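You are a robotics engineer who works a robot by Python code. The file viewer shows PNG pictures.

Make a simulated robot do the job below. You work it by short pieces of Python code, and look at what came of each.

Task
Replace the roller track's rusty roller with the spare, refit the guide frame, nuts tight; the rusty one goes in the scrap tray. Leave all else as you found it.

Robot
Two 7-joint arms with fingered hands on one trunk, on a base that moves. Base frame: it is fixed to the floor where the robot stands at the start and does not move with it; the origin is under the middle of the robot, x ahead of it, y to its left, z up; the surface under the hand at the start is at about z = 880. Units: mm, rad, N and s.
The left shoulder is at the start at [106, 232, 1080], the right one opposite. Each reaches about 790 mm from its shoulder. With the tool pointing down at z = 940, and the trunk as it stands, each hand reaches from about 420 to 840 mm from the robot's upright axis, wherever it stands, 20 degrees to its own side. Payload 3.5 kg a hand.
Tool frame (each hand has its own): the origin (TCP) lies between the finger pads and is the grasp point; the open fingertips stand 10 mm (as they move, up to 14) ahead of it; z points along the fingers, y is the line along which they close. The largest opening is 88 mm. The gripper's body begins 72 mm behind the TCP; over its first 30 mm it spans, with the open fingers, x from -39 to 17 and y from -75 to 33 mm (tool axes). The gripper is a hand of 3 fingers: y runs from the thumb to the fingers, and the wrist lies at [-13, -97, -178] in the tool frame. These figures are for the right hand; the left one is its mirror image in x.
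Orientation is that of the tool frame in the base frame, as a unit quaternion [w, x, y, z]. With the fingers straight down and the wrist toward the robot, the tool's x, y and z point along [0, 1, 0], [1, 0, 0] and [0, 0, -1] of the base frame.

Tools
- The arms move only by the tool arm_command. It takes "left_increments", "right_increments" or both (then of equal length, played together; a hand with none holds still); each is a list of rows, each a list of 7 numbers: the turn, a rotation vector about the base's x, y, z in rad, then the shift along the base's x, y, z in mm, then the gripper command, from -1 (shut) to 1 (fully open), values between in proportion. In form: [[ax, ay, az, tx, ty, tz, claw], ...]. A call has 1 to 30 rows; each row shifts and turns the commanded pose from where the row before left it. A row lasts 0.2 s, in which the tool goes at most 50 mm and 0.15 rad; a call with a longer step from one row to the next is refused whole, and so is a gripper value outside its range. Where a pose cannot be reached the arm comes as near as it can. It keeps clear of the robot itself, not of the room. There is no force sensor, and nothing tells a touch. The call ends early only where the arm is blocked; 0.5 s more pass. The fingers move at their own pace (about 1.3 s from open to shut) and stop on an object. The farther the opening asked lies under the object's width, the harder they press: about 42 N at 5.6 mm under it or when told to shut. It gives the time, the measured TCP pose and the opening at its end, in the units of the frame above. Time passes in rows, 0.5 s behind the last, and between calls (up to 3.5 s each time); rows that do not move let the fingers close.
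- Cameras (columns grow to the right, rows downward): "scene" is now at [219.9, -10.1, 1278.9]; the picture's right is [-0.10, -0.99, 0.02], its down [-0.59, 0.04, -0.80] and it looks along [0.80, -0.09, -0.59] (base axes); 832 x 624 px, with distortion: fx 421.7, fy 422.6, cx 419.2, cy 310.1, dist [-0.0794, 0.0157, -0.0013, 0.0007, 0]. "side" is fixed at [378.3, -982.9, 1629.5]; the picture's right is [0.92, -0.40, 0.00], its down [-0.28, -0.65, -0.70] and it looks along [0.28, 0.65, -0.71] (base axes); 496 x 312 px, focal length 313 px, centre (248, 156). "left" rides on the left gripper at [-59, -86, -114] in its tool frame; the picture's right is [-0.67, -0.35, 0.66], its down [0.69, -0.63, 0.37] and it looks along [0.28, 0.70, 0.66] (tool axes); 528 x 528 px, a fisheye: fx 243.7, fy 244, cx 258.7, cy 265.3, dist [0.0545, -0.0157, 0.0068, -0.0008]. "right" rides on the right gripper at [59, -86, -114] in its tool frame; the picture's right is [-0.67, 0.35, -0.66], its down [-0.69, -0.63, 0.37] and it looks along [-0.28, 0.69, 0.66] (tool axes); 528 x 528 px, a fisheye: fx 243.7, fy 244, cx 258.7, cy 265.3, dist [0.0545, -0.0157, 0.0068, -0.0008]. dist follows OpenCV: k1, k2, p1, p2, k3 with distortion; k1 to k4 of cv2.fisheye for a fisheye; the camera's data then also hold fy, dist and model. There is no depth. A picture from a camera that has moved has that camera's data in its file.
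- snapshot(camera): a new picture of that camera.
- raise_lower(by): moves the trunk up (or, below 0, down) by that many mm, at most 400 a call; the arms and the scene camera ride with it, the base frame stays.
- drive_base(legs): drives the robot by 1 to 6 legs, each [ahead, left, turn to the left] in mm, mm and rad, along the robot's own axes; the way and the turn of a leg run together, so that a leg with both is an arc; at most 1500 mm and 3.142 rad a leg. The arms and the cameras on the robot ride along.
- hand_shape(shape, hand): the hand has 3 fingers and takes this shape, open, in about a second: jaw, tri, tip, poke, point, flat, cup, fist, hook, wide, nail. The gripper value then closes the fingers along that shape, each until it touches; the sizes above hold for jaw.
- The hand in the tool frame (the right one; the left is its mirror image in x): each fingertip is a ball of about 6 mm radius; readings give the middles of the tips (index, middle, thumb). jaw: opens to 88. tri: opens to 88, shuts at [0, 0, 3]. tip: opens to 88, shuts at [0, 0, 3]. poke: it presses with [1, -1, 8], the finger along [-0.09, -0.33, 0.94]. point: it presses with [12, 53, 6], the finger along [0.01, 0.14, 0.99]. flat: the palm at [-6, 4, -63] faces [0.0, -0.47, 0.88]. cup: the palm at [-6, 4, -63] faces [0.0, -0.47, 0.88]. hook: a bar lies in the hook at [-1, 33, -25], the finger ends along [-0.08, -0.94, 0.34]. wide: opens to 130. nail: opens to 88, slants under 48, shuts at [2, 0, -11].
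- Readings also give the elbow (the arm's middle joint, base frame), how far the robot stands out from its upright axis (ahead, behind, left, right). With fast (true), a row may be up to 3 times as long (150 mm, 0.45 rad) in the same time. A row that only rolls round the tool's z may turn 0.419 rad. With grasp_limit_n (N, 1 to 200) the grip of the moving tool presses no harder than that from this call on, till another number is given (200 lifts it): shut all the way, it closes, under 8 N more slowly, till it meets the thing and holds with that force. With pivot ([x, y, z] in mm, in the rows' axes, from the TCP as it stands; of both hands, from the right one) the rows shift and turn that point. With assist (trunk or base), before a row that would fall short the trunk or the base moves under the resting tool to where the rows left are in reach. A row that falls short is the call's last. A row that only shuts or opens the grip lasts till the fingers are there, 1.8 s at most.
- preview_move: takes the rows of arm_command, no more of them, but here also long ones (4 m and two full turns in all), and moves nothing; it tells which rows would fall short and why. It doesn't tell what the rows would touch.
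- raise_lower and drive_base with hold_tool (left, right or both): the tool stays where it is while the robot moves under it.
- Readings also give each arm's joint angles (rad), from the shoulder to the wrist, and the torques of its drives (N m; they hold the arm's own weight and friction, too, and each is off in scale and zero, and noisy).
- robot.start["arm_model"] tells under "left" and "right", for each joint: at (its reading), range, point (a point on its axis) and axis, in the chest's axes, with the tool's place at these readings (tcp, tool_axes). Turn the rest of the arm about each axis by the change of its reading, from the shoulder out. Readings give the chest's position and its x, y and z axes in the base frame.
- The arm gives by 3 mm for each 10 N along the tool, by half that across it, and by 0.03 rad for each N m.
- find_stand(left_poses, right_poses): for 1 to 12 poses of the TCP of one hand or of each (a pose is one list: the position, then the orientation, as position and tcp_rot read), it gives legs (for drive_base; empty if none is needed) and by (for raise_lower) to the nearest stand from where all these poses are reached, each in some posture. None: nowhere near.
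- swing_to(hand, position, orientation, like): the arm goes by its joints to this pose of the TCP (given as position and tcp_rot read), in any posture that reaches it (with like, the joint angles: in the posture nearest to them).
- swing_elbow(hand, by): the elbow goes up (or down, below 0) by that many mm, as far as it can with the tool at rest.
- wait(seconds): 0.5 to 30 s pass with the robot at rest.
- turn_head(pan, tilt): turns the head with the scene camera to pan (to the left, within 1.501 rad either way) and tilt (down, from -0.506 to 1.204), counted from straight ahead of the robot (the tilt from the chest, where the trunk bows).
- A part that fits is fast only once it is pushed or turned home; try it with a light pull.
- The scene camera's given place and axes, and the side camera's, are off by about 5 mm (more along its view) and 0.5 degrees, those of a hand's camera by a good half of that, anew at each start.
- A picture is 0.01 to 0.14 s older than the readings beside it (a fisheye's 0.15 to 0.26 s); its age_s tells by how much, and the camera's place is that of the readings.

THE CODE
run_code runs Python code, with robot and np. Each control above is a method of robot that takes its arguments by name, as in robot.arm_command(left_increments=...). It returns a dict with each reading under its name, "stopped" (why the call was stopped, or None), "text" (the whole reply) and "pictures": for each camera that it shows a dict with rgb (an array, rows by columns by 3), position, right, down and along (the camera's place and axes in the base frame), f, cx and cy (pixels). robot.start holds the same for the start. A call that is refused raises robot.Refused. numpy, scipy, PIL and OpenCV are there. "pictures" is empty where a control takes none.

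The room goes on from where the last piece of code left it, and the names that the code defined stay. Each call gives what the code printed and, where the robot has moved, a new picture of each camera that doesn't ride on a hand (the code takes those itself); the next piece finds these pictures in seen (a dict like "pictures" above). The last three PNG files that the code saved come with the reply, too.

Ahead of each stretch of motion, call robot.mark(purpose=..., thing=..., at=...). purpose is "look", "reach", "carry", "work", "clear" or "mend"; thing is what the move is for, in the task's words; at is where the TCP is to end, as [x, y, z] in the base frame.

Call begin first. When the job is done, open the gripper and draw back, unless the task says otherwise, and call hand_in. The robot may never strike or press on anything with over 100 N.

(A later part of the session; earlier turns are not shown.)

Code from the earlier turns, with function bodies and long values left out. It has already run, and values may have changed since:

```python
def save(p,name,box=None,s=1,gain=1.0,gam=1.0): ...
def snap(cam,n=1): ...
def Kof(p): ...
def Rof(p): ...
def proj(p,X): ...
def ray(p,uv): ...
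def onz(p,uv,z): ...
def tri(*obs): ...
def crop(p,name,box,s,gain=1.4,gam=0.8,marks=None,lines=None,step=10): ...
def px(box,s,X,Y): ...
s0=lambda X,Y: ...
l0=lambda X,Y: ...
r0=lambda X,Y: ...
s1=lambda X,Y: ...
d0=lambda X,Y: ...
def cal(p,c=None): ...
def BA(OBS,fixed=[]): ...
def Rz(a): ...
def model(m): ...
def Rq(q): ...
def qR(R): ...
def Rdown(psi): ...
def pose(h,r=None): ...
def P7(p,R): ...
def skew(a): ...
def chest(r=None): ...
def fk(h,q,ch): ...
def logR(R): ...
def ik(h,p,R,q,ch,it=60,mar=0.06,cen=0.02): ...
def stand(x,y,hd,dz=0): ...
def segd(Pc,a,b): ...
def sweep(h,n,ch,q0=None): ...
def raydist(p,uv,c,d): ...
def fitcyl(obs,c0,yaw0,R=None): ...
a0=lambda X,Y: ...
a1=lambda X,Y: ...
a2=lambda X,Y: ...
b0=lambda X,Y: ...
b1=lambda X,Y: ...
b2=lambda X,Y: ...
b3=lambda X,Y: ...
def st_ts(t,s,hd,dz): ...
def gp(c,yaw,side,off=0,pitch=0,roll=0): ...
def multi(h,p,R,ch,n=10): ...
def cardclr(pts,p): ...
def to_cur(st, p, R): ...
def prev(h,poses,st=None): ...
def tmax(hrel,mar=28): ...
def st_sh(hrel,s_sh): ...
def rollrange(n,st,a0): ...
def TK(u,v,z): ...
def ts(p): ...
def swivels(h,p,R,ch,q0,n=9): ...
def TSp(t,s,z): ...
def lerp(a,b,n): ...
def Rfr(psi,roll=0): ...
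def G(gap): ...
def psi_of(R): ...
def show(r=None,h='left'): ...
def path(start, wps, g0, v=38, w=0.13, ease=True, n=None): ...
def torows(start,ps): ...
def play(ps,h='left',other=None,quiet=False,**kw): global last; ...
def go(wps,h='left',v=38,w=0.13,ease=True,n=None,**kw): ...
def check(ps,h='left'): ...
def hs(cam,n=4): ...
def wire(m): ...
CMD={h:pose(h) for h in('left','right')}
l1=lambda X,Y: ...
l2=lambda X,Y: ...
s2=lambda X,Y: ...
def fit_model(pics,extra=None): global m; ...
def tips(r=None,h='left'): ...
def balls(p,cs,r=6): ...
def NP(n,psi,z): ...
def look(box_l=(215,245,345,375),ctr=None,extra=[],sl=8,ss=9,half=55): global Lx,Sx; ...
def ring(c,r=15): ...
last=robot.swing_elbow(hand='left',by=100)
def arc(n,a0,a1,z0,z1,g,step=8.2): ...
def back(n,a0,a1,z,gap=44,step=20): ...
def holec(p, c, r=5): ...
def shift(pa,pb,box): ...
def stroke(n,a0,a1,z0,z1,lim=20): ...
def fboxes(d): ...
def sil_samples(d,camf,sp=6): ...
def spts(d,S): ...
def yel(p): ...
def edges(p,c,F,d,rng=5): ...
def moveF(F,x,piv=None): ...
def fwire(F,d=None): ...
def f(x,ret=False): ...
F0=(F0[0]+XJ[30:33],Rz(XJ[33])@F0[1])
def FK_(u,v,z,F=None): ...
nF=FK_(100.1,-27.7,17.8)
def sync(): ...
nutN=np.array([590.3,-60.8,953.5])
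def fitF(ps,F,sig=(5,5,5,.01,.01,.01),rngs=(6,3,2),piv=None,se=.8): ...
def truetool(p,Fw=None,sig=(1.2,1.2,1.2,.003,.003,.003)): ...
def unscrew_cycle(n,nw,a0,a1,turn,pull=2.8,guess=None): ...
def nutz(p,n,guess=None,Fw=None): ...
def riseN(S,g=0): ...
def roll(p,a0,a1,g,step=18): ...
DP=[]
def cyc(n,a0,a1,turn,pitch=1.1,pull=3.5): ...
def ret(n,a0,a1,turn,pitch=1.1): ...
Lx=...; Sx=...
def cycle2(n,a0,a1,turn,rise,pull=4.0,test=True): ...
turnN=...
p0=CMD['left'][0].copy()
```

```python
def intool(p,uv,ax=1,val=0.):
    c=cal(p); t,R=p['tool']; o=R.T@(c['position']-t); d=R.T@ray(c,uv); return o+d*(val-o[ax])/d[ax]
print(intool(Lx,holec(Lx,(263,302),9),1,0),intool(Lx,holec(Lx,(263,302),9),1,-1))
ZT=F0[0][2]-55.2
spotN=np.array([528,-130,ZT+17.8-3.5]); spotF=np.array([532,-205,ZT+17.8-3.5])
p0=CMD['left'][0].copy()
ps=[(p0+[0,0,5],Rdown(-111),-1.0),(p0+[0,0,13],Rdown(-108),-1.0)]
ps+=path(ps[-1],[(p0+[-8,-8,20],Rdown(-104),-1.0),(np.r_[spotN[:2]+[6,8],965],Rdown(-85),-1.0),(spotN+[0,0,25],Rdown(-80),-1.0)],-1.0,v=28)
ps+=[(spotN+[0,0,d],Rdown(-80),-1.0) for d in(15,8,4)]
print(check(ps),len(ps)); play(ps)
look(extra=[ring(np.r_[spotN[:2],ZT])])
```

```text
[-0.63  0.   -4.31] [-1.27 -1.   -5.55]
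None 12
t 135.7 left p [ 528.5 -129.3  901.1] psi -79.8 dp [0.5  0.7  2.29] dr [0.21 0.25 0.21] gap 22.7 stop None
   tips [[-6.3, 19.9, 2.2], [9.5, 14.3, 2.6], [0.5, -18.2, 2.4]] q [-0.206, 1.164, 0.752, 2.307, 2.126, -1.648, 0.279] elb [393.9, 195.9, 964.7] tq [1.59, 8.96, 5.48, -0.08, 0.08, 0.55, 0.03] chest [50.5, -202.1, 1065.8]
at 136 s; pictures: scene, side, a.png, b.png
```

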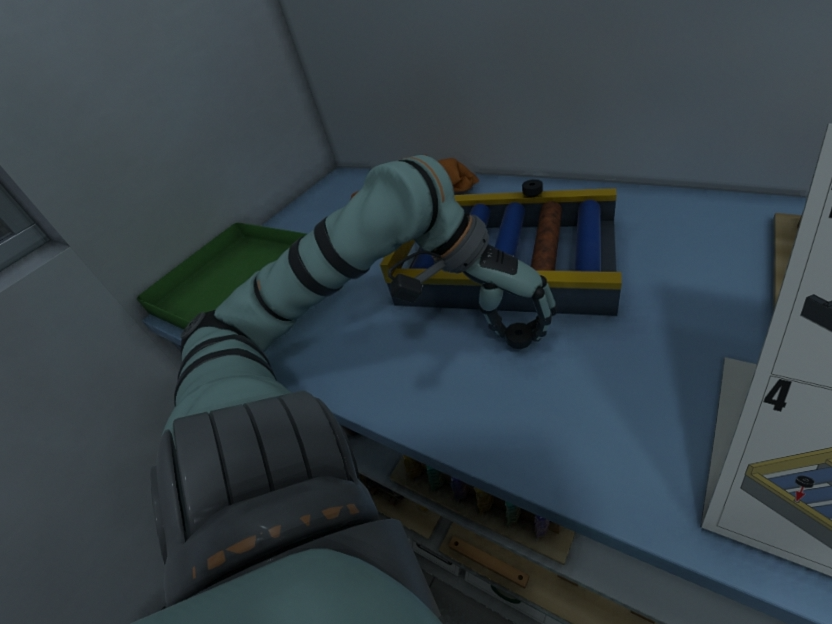

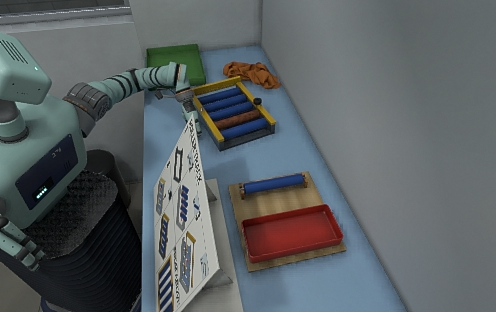

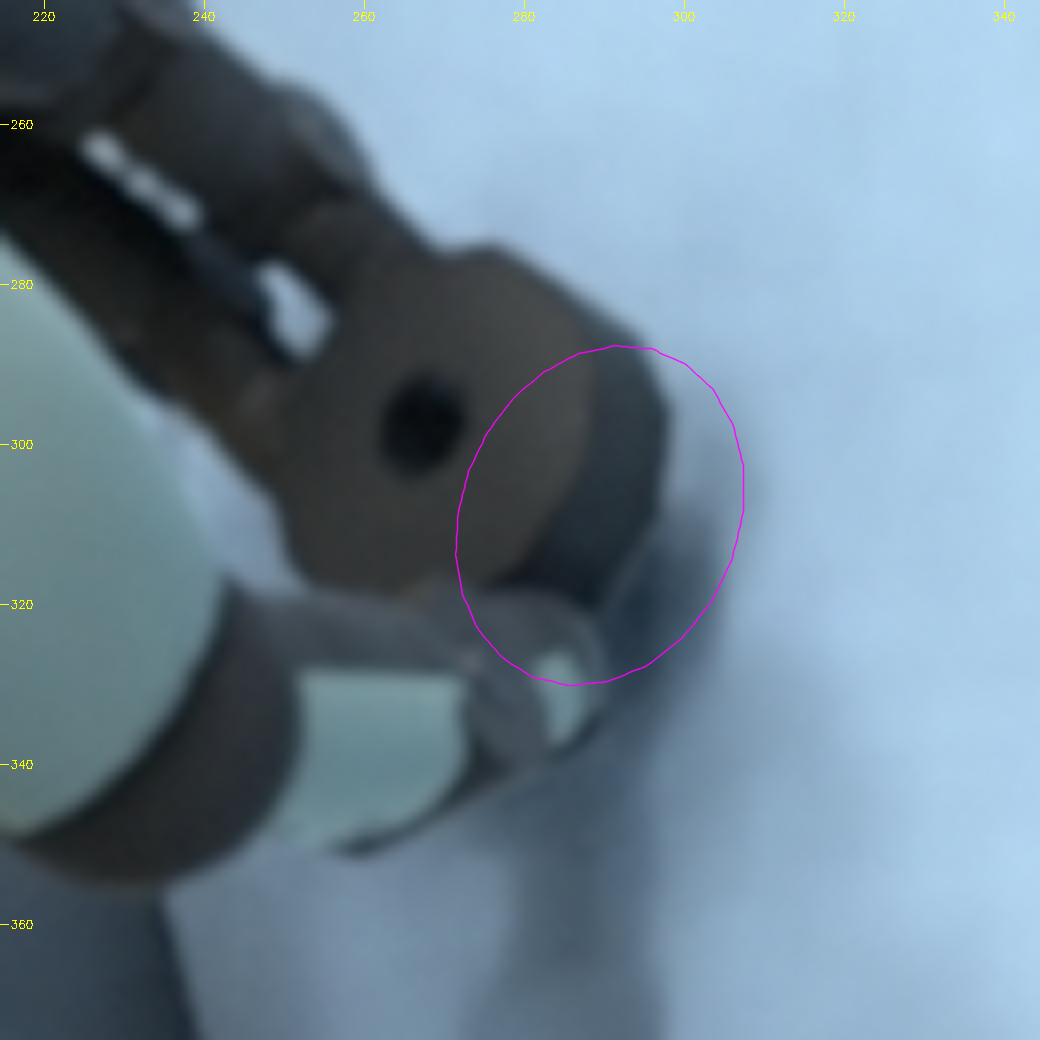

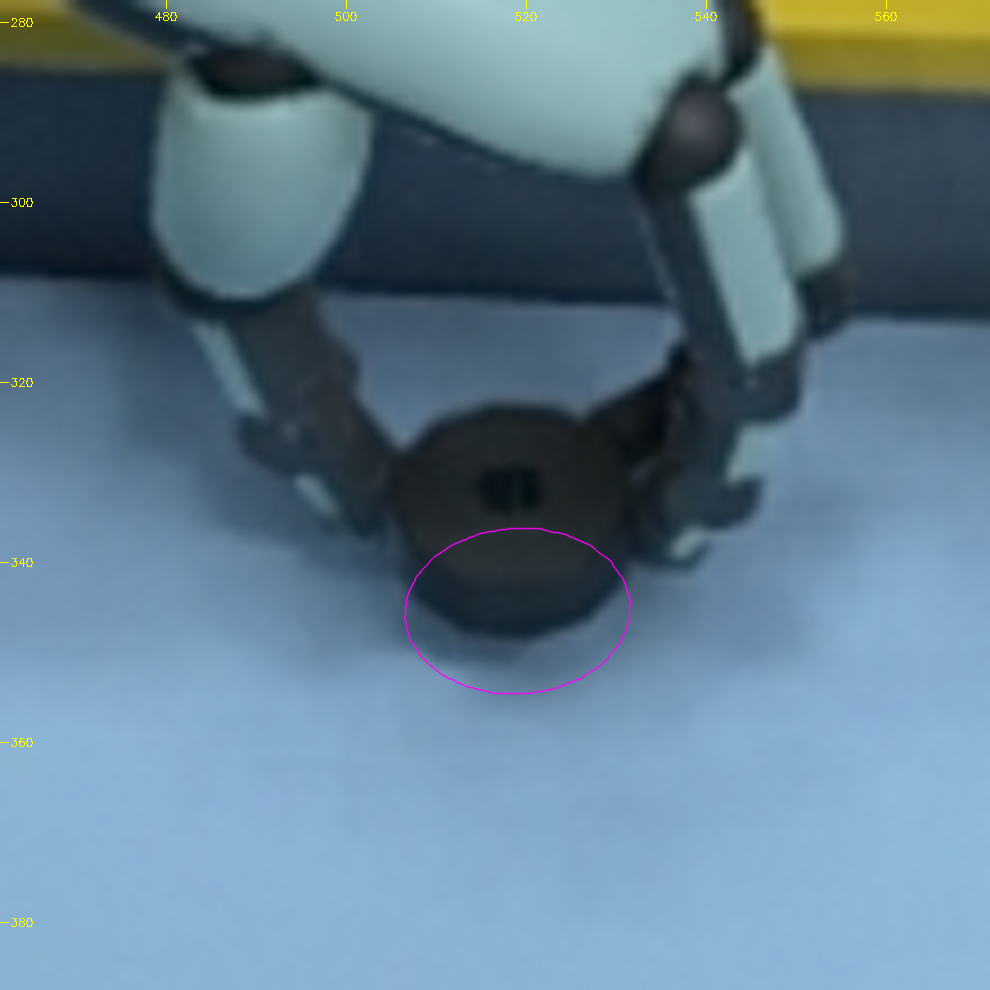

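```python
p0=CMD['left'][0].copy()
play([(p0-[0,0,3],Rdown(-80),-1.0),(p0-[0,0,5.3],Rdown(-80),-1.0),(p0-[0,0,5.3],Rdown(-80),G(46))])
Lrel=hs('left'); crop(Lrel,'c.png',(215,245,345,375),8,1.6,step=20)
robot.mark(purpose='reach',thing='far nut',at=[float(nF[0]),float(nF[1]),949.5])
nutF=np.array([nF[0]-.4,nF[1]-.9,953.5])
for a in(-110,-100): print(prev('left',[(p0+[0,0,90],Rdown(-80)),(np.r_[nutF[:2],990],Rdown(a))]+[(np.r_[nutF[:2],950],Rdown(a+10*i)) for i in range(0,26)]))
print(prev('left',[(p0+[0,0,90],Rdown(-80)),(np.r_[nutF[:2],990],Rdown(-90))]+[(np.r_[nutF[:2],950],Rdown(-90-5*i)) for i in range(0,10)]))
look(extra=[ring(np.r_[spotN[:2],ZT+17.8])])
```

```text
t 137.5 left p [ 529.8 -127.8  894.4] psi -79.7 dp [1.8  2.2  0.89] dr [0.21 0.25 0.33] gap 45.2 stop None
   tips [[-4.8, 28.8, 4.5], [9.6, 28.9, 3.1], [0.6, -29.4, 2.3]] q [-0.208, 1.148, 0.737, 2.311, 2.105, -1.642, 0.269] elb [388.9, 199.8, 960.2] tq [2.05, 9.22, 5.47, 0.47, 0.1, 0.58, 0.02] chest [50.5, -202.1, 1065.8]
([2, 25, 26, 27, 28], 'row 2: the arm is stretched; short by 6.0 mm and 0.017 rad; no clear p')
([25, 26, 27, 28], 'row 25: joint 7 at its end (1 is at the shoulder); short by 0.0 mm and')
([8, 9, 10, 11, 12], 'row 8: the arm is stretched; short by 2.0 mm and 0.087 rad; no clear p')
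at 137 s; pictures: scene, side, c.png, a.png, b.png
```

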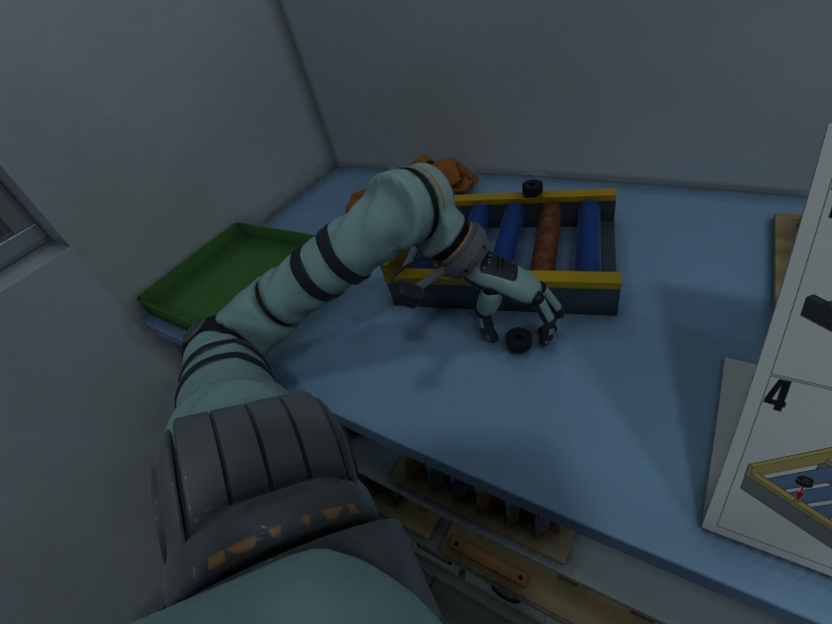

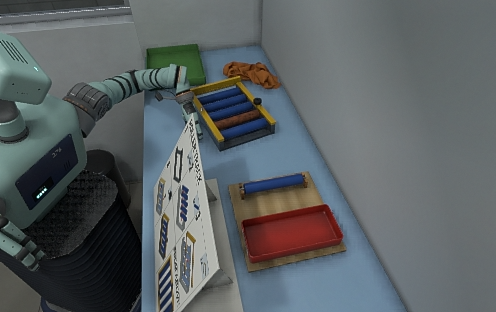

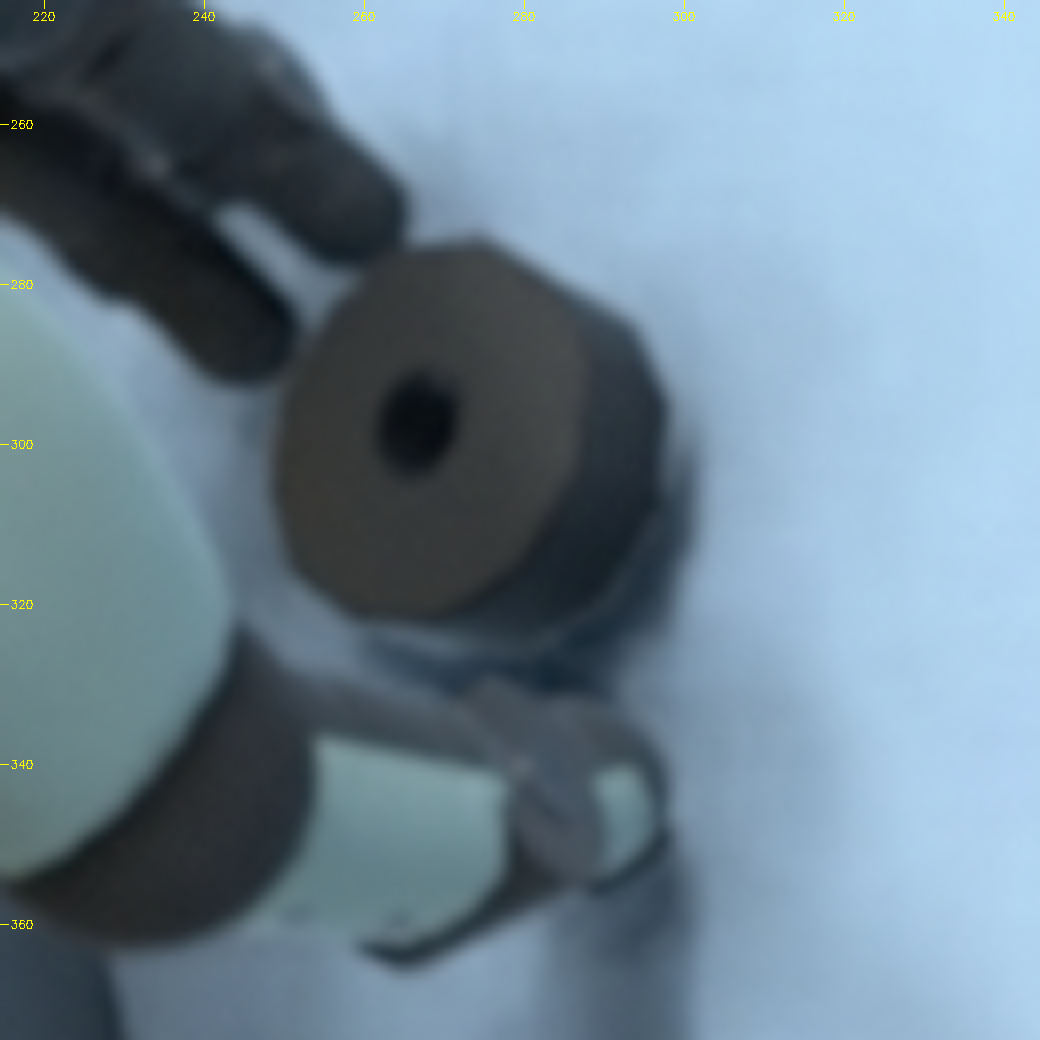

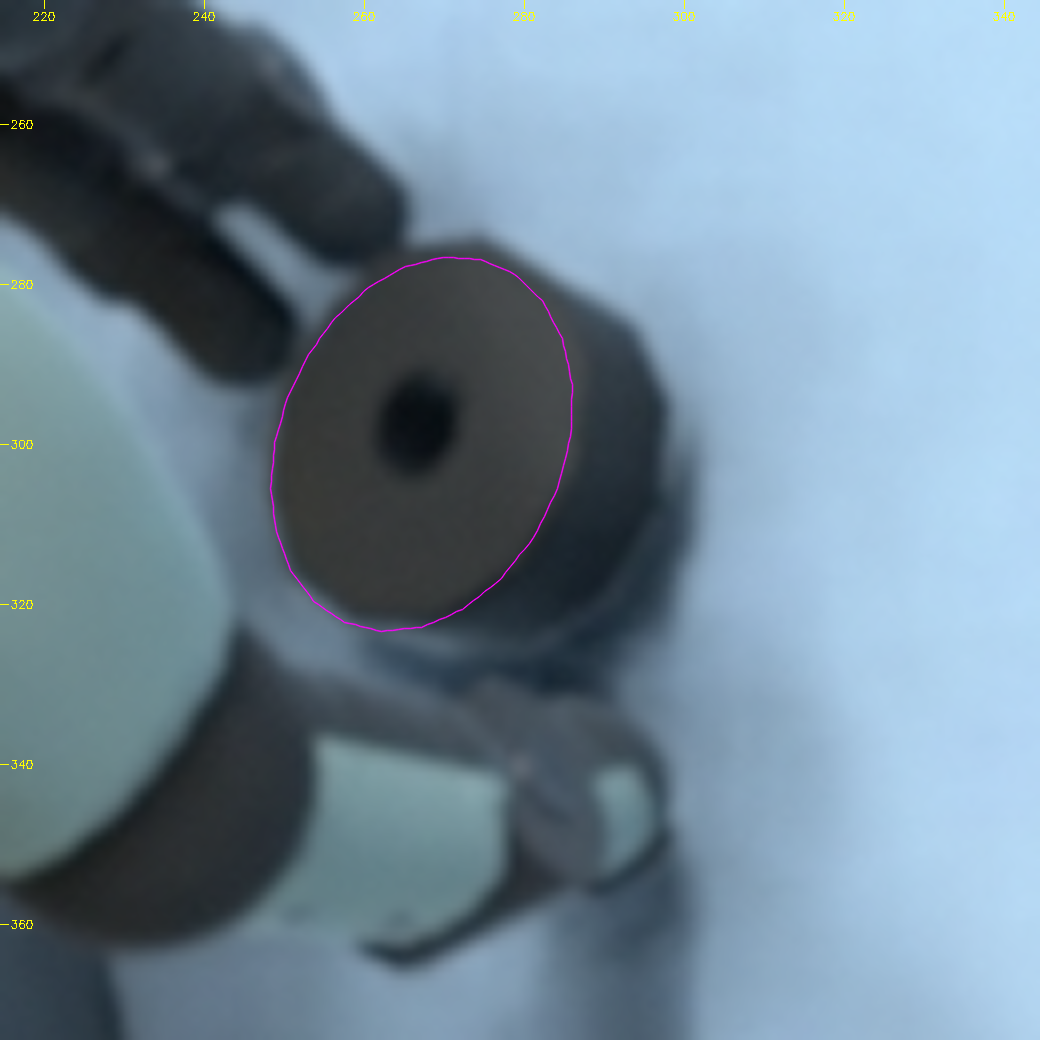

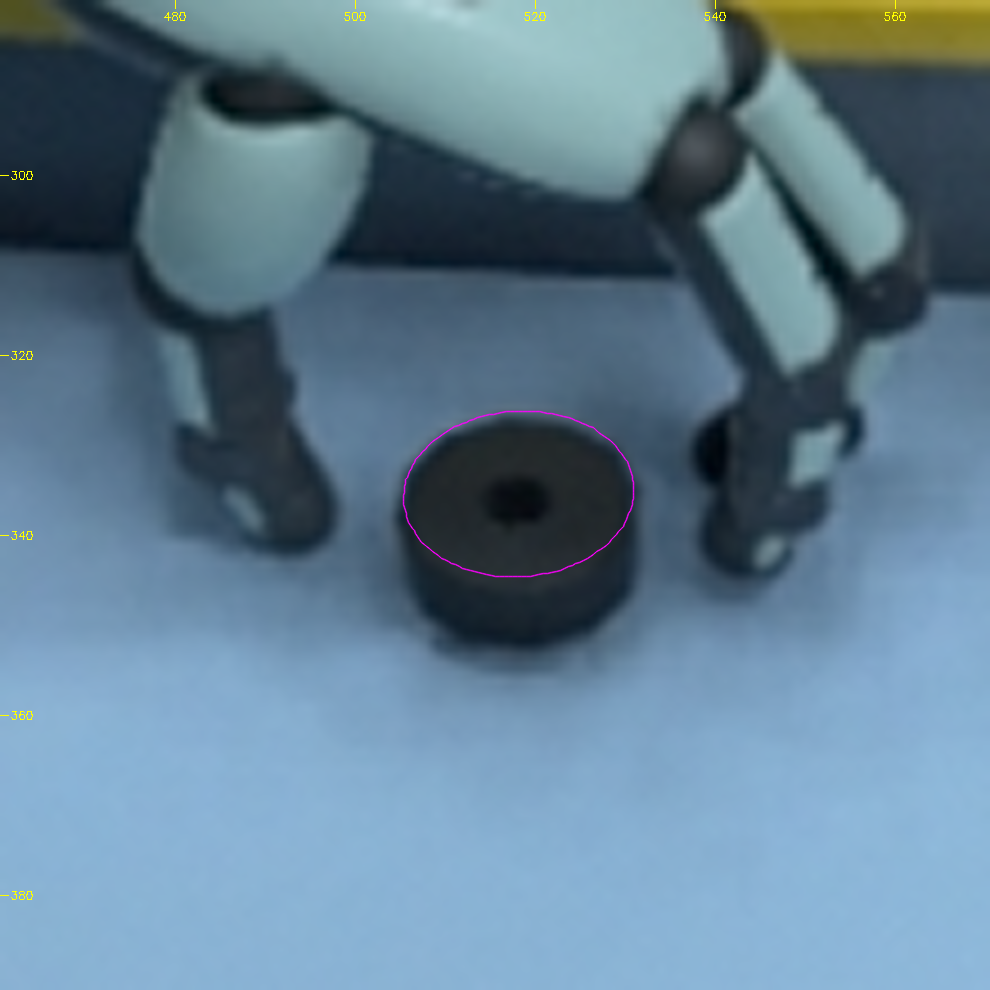

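```python
p0=CMD['left'][0].copy(); relN=(p0.copy(),Lx,Sx)
pF=np.r_[nutF[:2],949.3]
ps=path(CMD['left'],[(p0+[0,0,30],Rdown(-80),G(46)),(p0+[12,0,80],Rdown(-82),G(46)),(p0+[70,8,100],Rdown(-86),G(46)),(pF+[-40,0,48],Rdown(-95),G(46)),(pF+[-3,0,35],Rdown(-98),G(46)),(pF+[0,0,20],Rdown(-98),G(46))],G(46),v=34)
ps+=[(pF+[0,0,d],Rdown(-98),G(46)) for d in(11,4,0)]
print(check(ps),len(ps)); play(ps)
look(extra=[ring(nF)]); uv=holec(Lx,(262,302),9); print(uv,intool(Lx,uv,2,-4.2))
```

```text
None 16
t 141.8 left p [ 793.4 -105.   950.6] psi -97.8 dp [-0.03 -0.54  1.3 ] dr [0.01 0.11 0.2 ] gap 45.8 stop None
   tips [[-4.8, 28.8, 4.5], [9.6, 28.9, 3.1], [0.6, -29.4, 2.3]] q [1.141, 1.337, -0.278, 0.66, 2.499, -2.185, -0.574] elb [541.3, 24.6, 1063.6] tq [14.48, 10.26, 3.59, 2.47, 0.25, 0.43, -0.01] chest [50.1, -200.6, 1070.0]
[263.48 301.13] [-0.07 -1.09 -4.2 ]
at 142 s; pictures: scene, side, a.png, b.png
```

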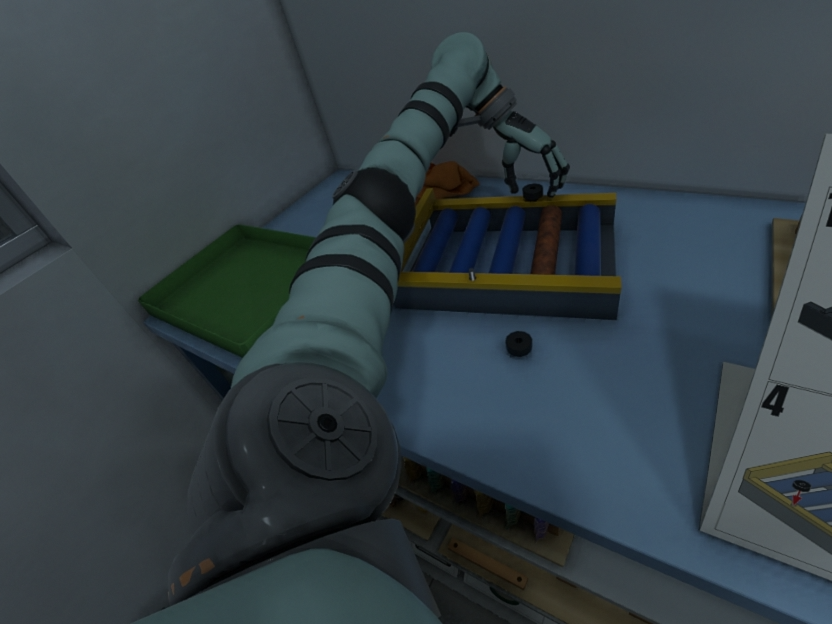

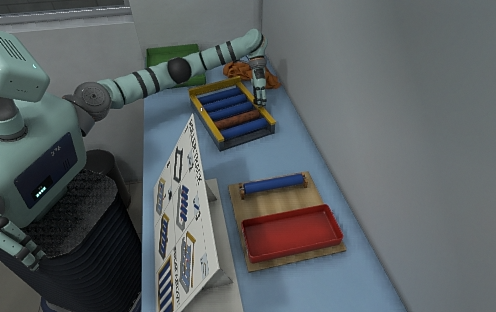

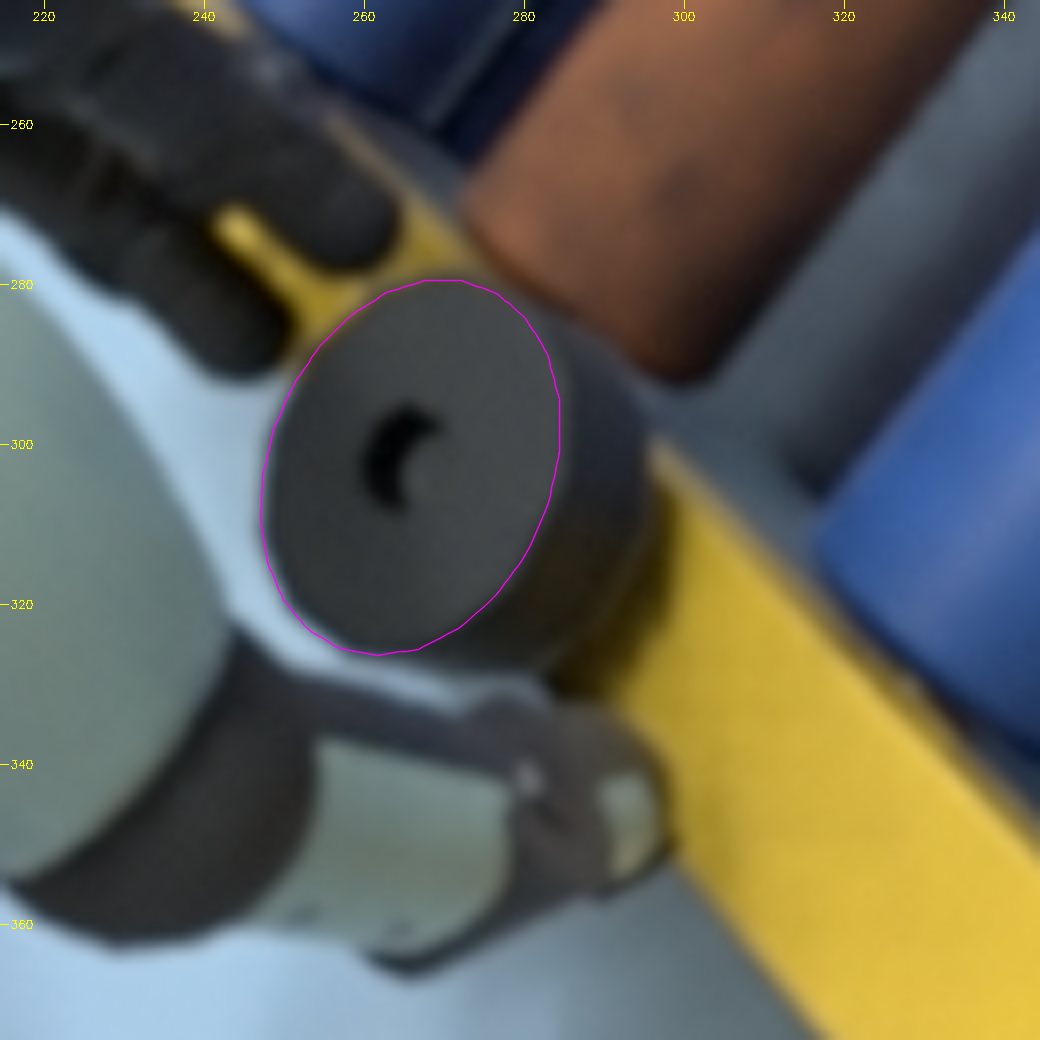

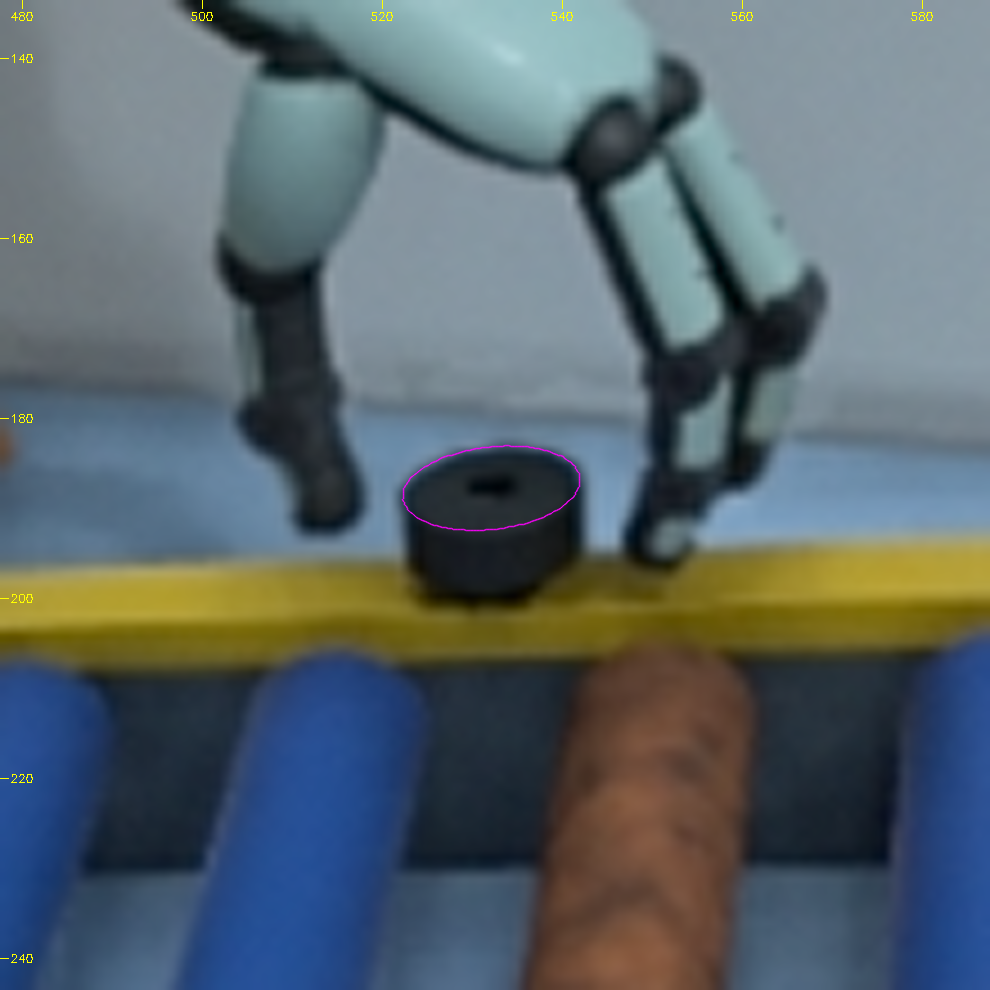

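```python
robot.mark(purpose='work',thing='far nut: unscrew',at=[float(x) for x in pF])
SF0=Sx
def riseF(S,g=0):
    s=shift(SF0,S,(585,185,630,235))*.5+shift(SF0,S,(470,195,512,225))*.5
    h0=holec(SF0,(532,187.5),3)
    return (holec(S,h0+s+g*np.array([0.06,-.6]),3)-s-h0)*.63/abs((proj(cal(SF0),nF+[0,0,1])-proj(cal(SF0),nF))[0,1])
p=pF-[0,0,1]
ps=[(p,Rdown(-98),G(46)),(p,Rdown(-98),-1.0)]+[(p,Rdown(a),-1.0) for a in(-95,-90,-83)]+roll(p,-83,102,-1.0,16)
print(check(ps)); play(ps,grasp_limit_n=40); turnF=200
look()
```

```text
None
t 147.1 left p [ 790.  -107.1  951.1] psi 102.4 dp [-3.43 -2.64  2.8 ] dr [ 0.13 -0.1   0.4 ] gap 17.1 stop None
   tips [[-4.2, 17.6, 3.2], [10.5, 14.0, 1.5], [-1.9, -17.5, 2.4]] q [2.066, 1.138, -2.423, 0.754, 2.768, -2.203, 3.044] elb [536.8, -86.5, 1169.1] tq [17.16, 3.9, 1.25, -8.65, -2.1, 0.58, 0.39] chest [49.0, -203.9, 1065.9]
at 147 s; pictures: scene, side, a.png, b.png
```

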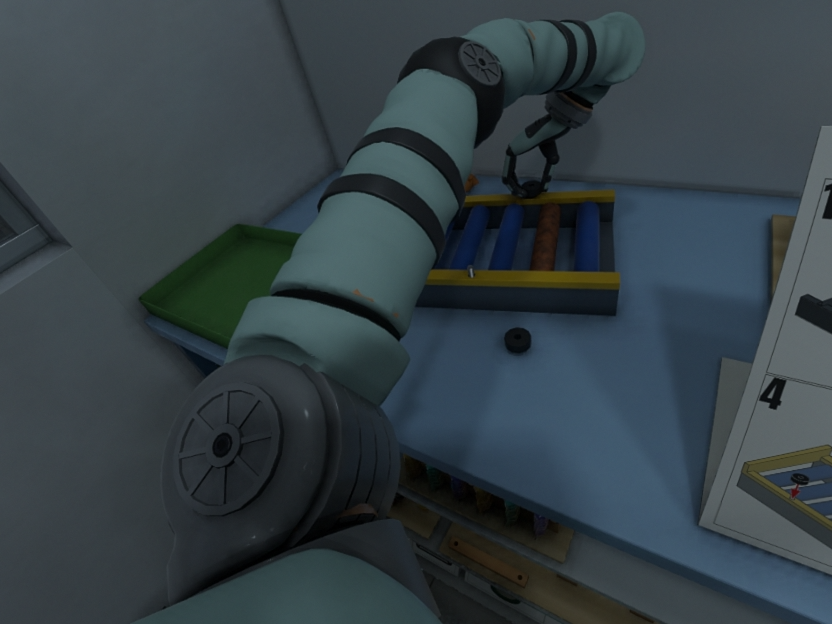

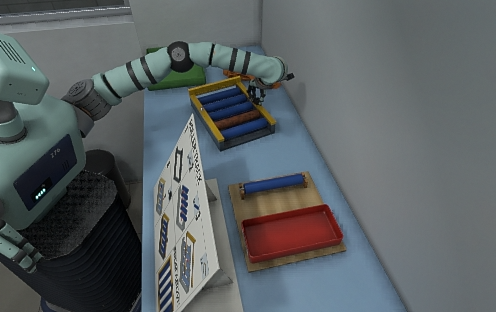

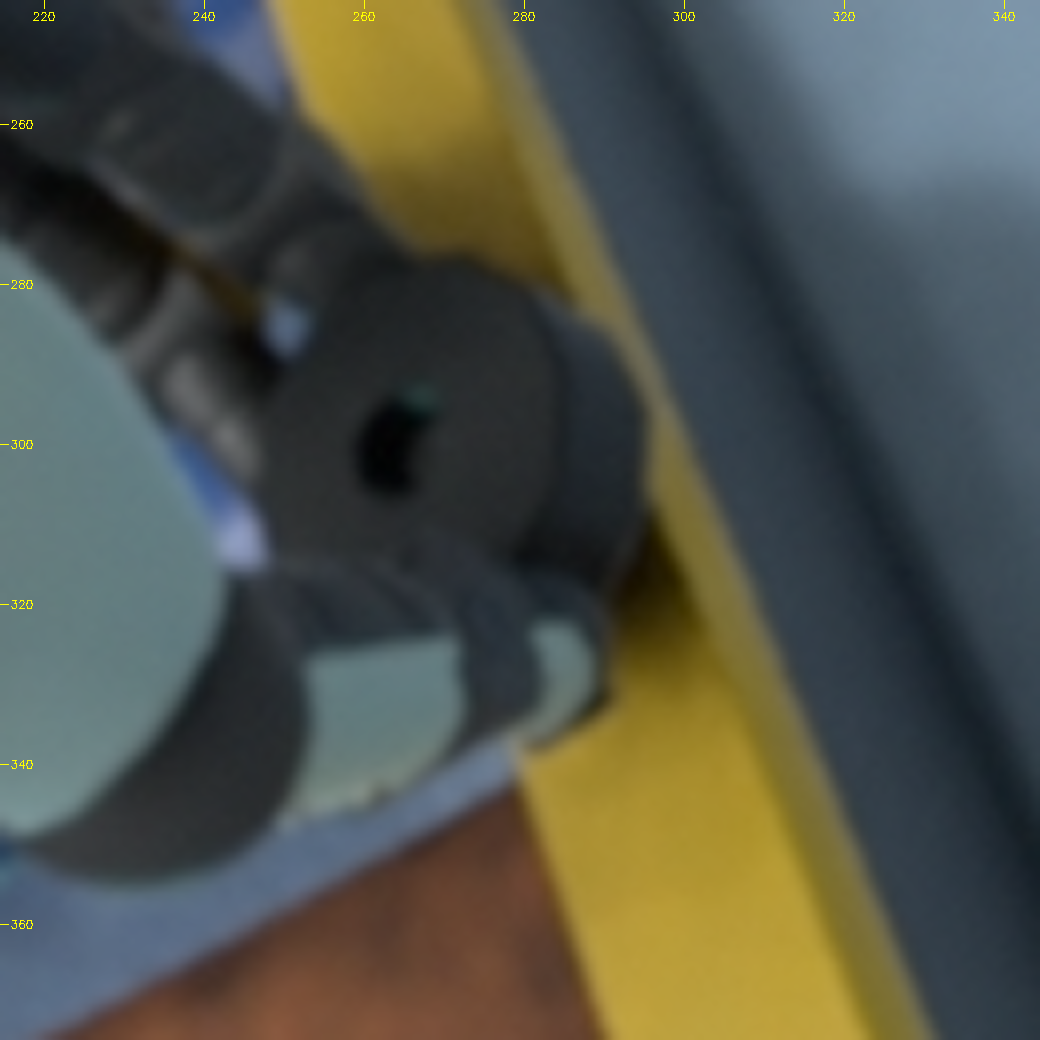

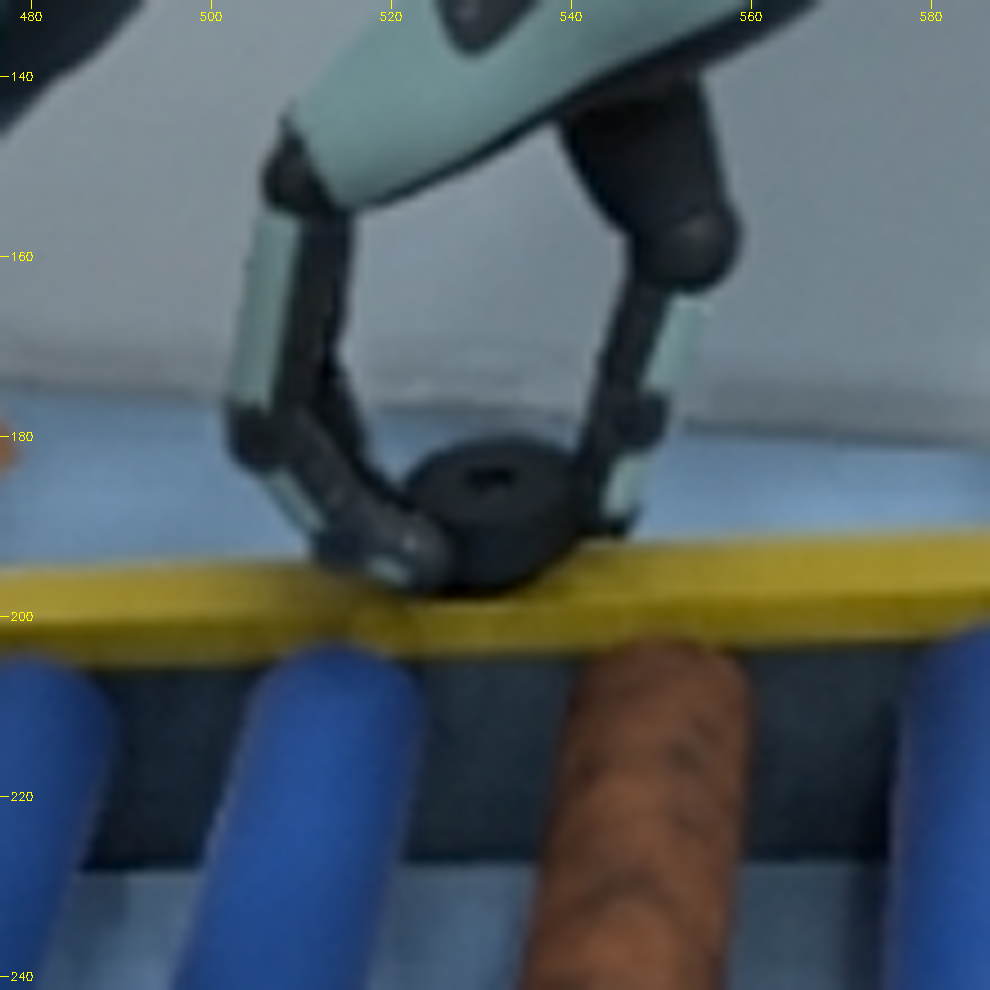

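```python
p=CMD['left'][0].copy()
play([(p,Rdown(102),G(44))]+roll(p,102,-98,G(44),20))
look(extra=[ring(nF)]); uv=holec(Lx,(262,302),9); print(uv,intool(Lx,uv,2,-4.2),riseF(Sx,.5)[1]/-.63)
F,i=fitF([Sx],F0,sig=(5,5,1,.002,.002,.02)); print(i['x'][:3],i['x'][3:]*57.3)
```

```text
t 151.1 left p [ 792.8 -105.3  950. ] psi -98.0 dp [-0.63 -0.84  1.7 ] dr [ 0.01  0.11 -0.02] gap 44.3 stop None
   tips [[-5.2, 27.1, 3.6], [9.2, 27.5, 2.9], [-1.0, -29.1, 2.4]] q [1.361, 1.496, -1.007, 0.684, 2.887, -1.93, -0.792] elb [534.4, 36.7, 1099.1] tq [13.61, 9.17, 4.16, -1.02, 0.3, 0.47, 0.02] chest [52.0, -202.1, 1063.4]
[260.07 301.44] [ 1.73 -1.18 -4.2 ] 0.8271653065639191
[ 1.11 -0.24 -0.29] [ 0.03 -0.06  0.23]
at 151 s; pictures: scene, side, a.png, b.png
```

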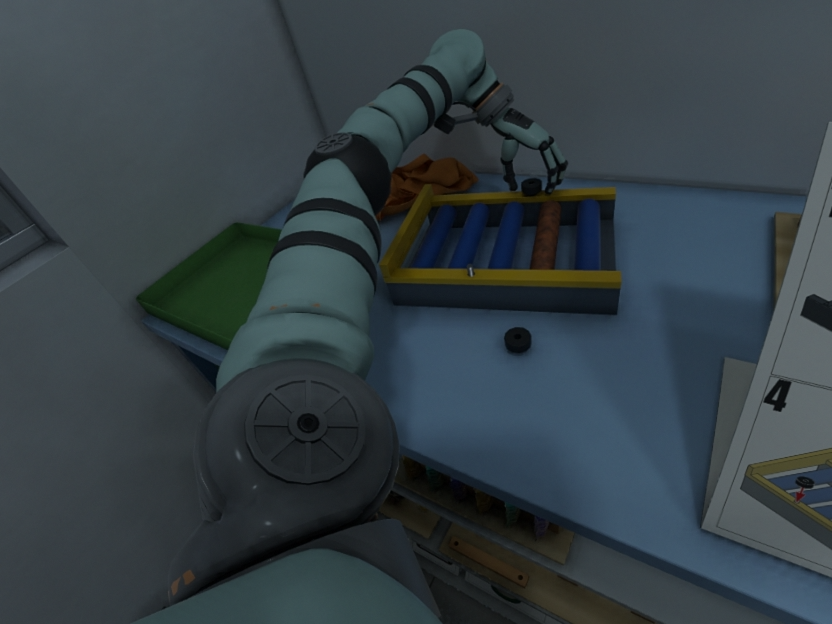

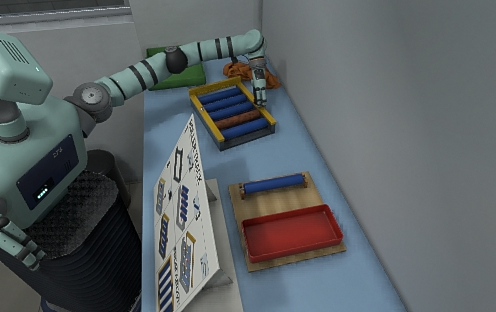

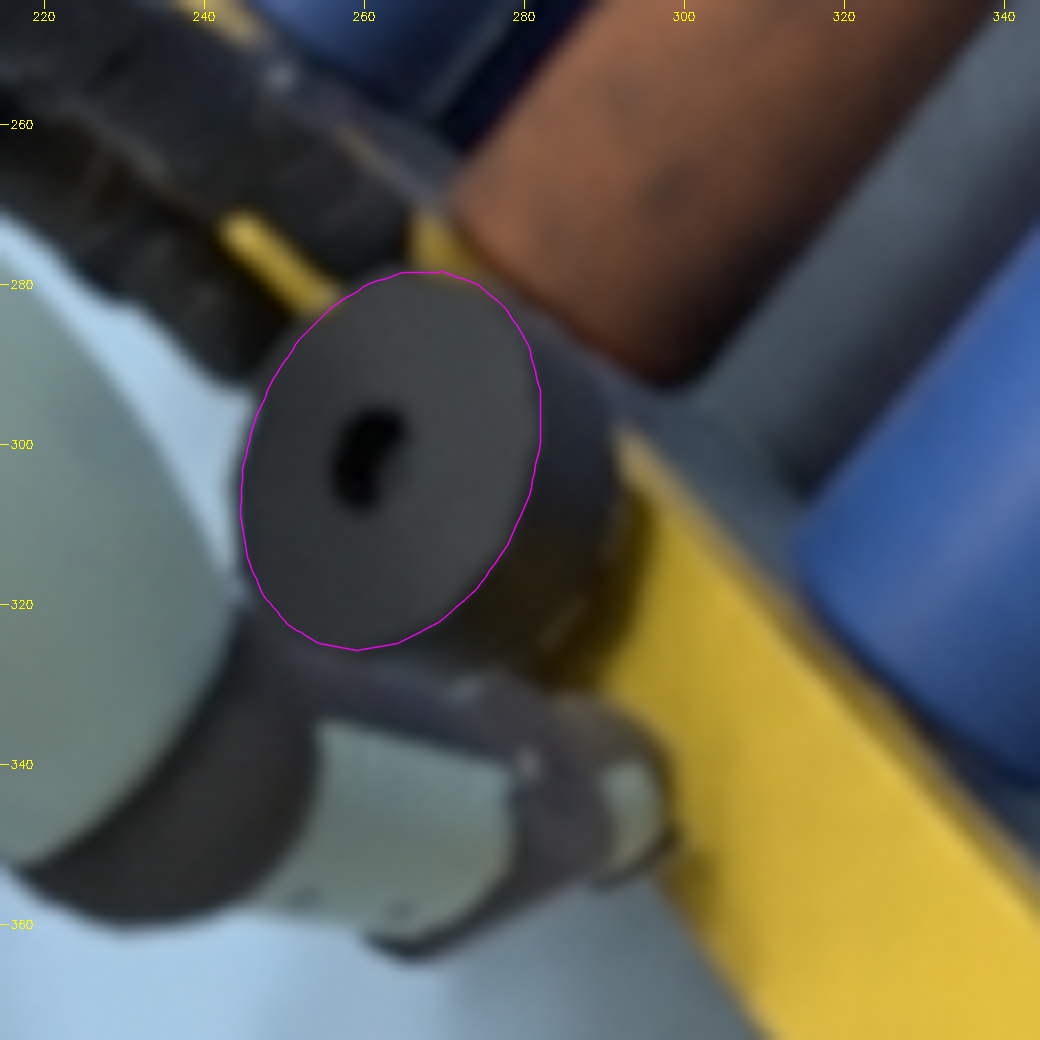

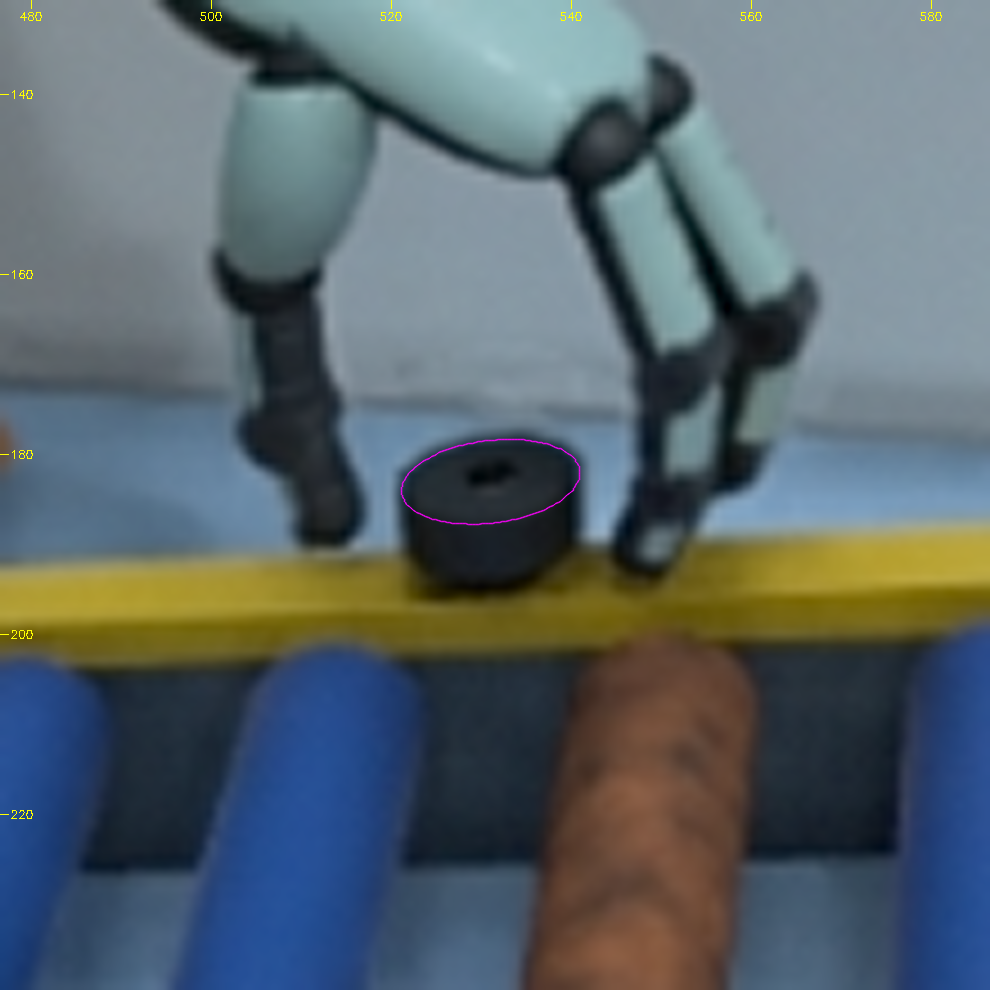

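```python
def cycle3(n,a0,a1,turn,rise,dz=-5.0,pull=4.0,test=False,bias=.5):
    z=953.5+turn/360.+dz; p=np.array([n[0],n[1],z]); pu=p+[0,0,pull]
    ac=psi_of(CMD['left'][1]); p2=p+[0,0,(a1-ac)/360.]
    ps=[(CMD['left'][0],Rdown(ac),-1.0)]
    if test:
        play(ps+[(pu,Rdown(ac),-1.0)],grasp_limit_n=18,quiet=True); ps=[]
        S=hs('scene',3); rs=rise(S,turn/360+1.5)[1]/-.63; uv=holec(hs('left',2),(263,302),9)
        print(turn,'t',last['time_s'],'pulled: rise %.2f exp %.2f'%(rs,turn/360+bias),'uv',uv,'dp',pose('left')[0]-CMD['left'][0],'tq',last['left_joint torques'][:6],last['stopped'])
        if rs>turn/360+bias+1.3: return turn,True
    play(ps+[(p2,Rdown(ac),-1.0)]+roll(p2,ac,a1,-1.0)+[(p2,Rdown(a1),G(44))]+roll(p2,a1,a0,G(44),20),grasp_limit_n=18,quiet=True)
    turn+=round(a1-ac); S=hs('scene',3); uv=holec(hs('left',2),(263,302),9)
    print('   ',turn,'open: rise %.2f exp %.2f'%(rise(S,turn/360+.5)[1]/-.63,turn/360+bias),'uv',uv,'dp',pose('left')[0]-CMD['left'][0],'elb',last['left_elbow'][2],'q5',last['left_joint angles'][4],last['stopped'])
    return turn,False
nutF=np.array([793.2,-104.8,953.5])
for k in range(6):
    turnF,free=cycle3(nutF,-92,88,turnF,riseF)
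    if last['stopped']: break
look()
```

```text
386 open: rise 1.38 exp 1.57 uv [262.96 303.91] dp [-1.1   0.5   0.73] elb 1114.1 q5 2.885 None
    566 open: rise 2.22 exp 2.07 uv [264.7  303.96] dp [0.5  0.7  0.63] elb 1111.2 q5 2.887 None
    746 open: rise 2.39 exp 2.57 uv [261.81 301.66] dp [0.7  0.8  0.83] elb 1112.2 q5 2.885 None
    926 open: rise 3.23 exp 3.07 uv [264.73 304.06] dp [ 1.5  -1.1   0.73] elb 1109.2 q5 2.887 None
    1106 open: rise 4.27 exp 3.57 uv [262.78 303.5 ] dp [ 0.2   0.9  -0.97] elb 1108.5 q5 2.887 None
    1286 open: rise 4.94 exp 4.07 uv [262.99 302.82] dp [0.8  0.5  0.13] elb 1112.4 q5 2.887 None
at 194 s; pictures: scene, side, a.png, b.png
```

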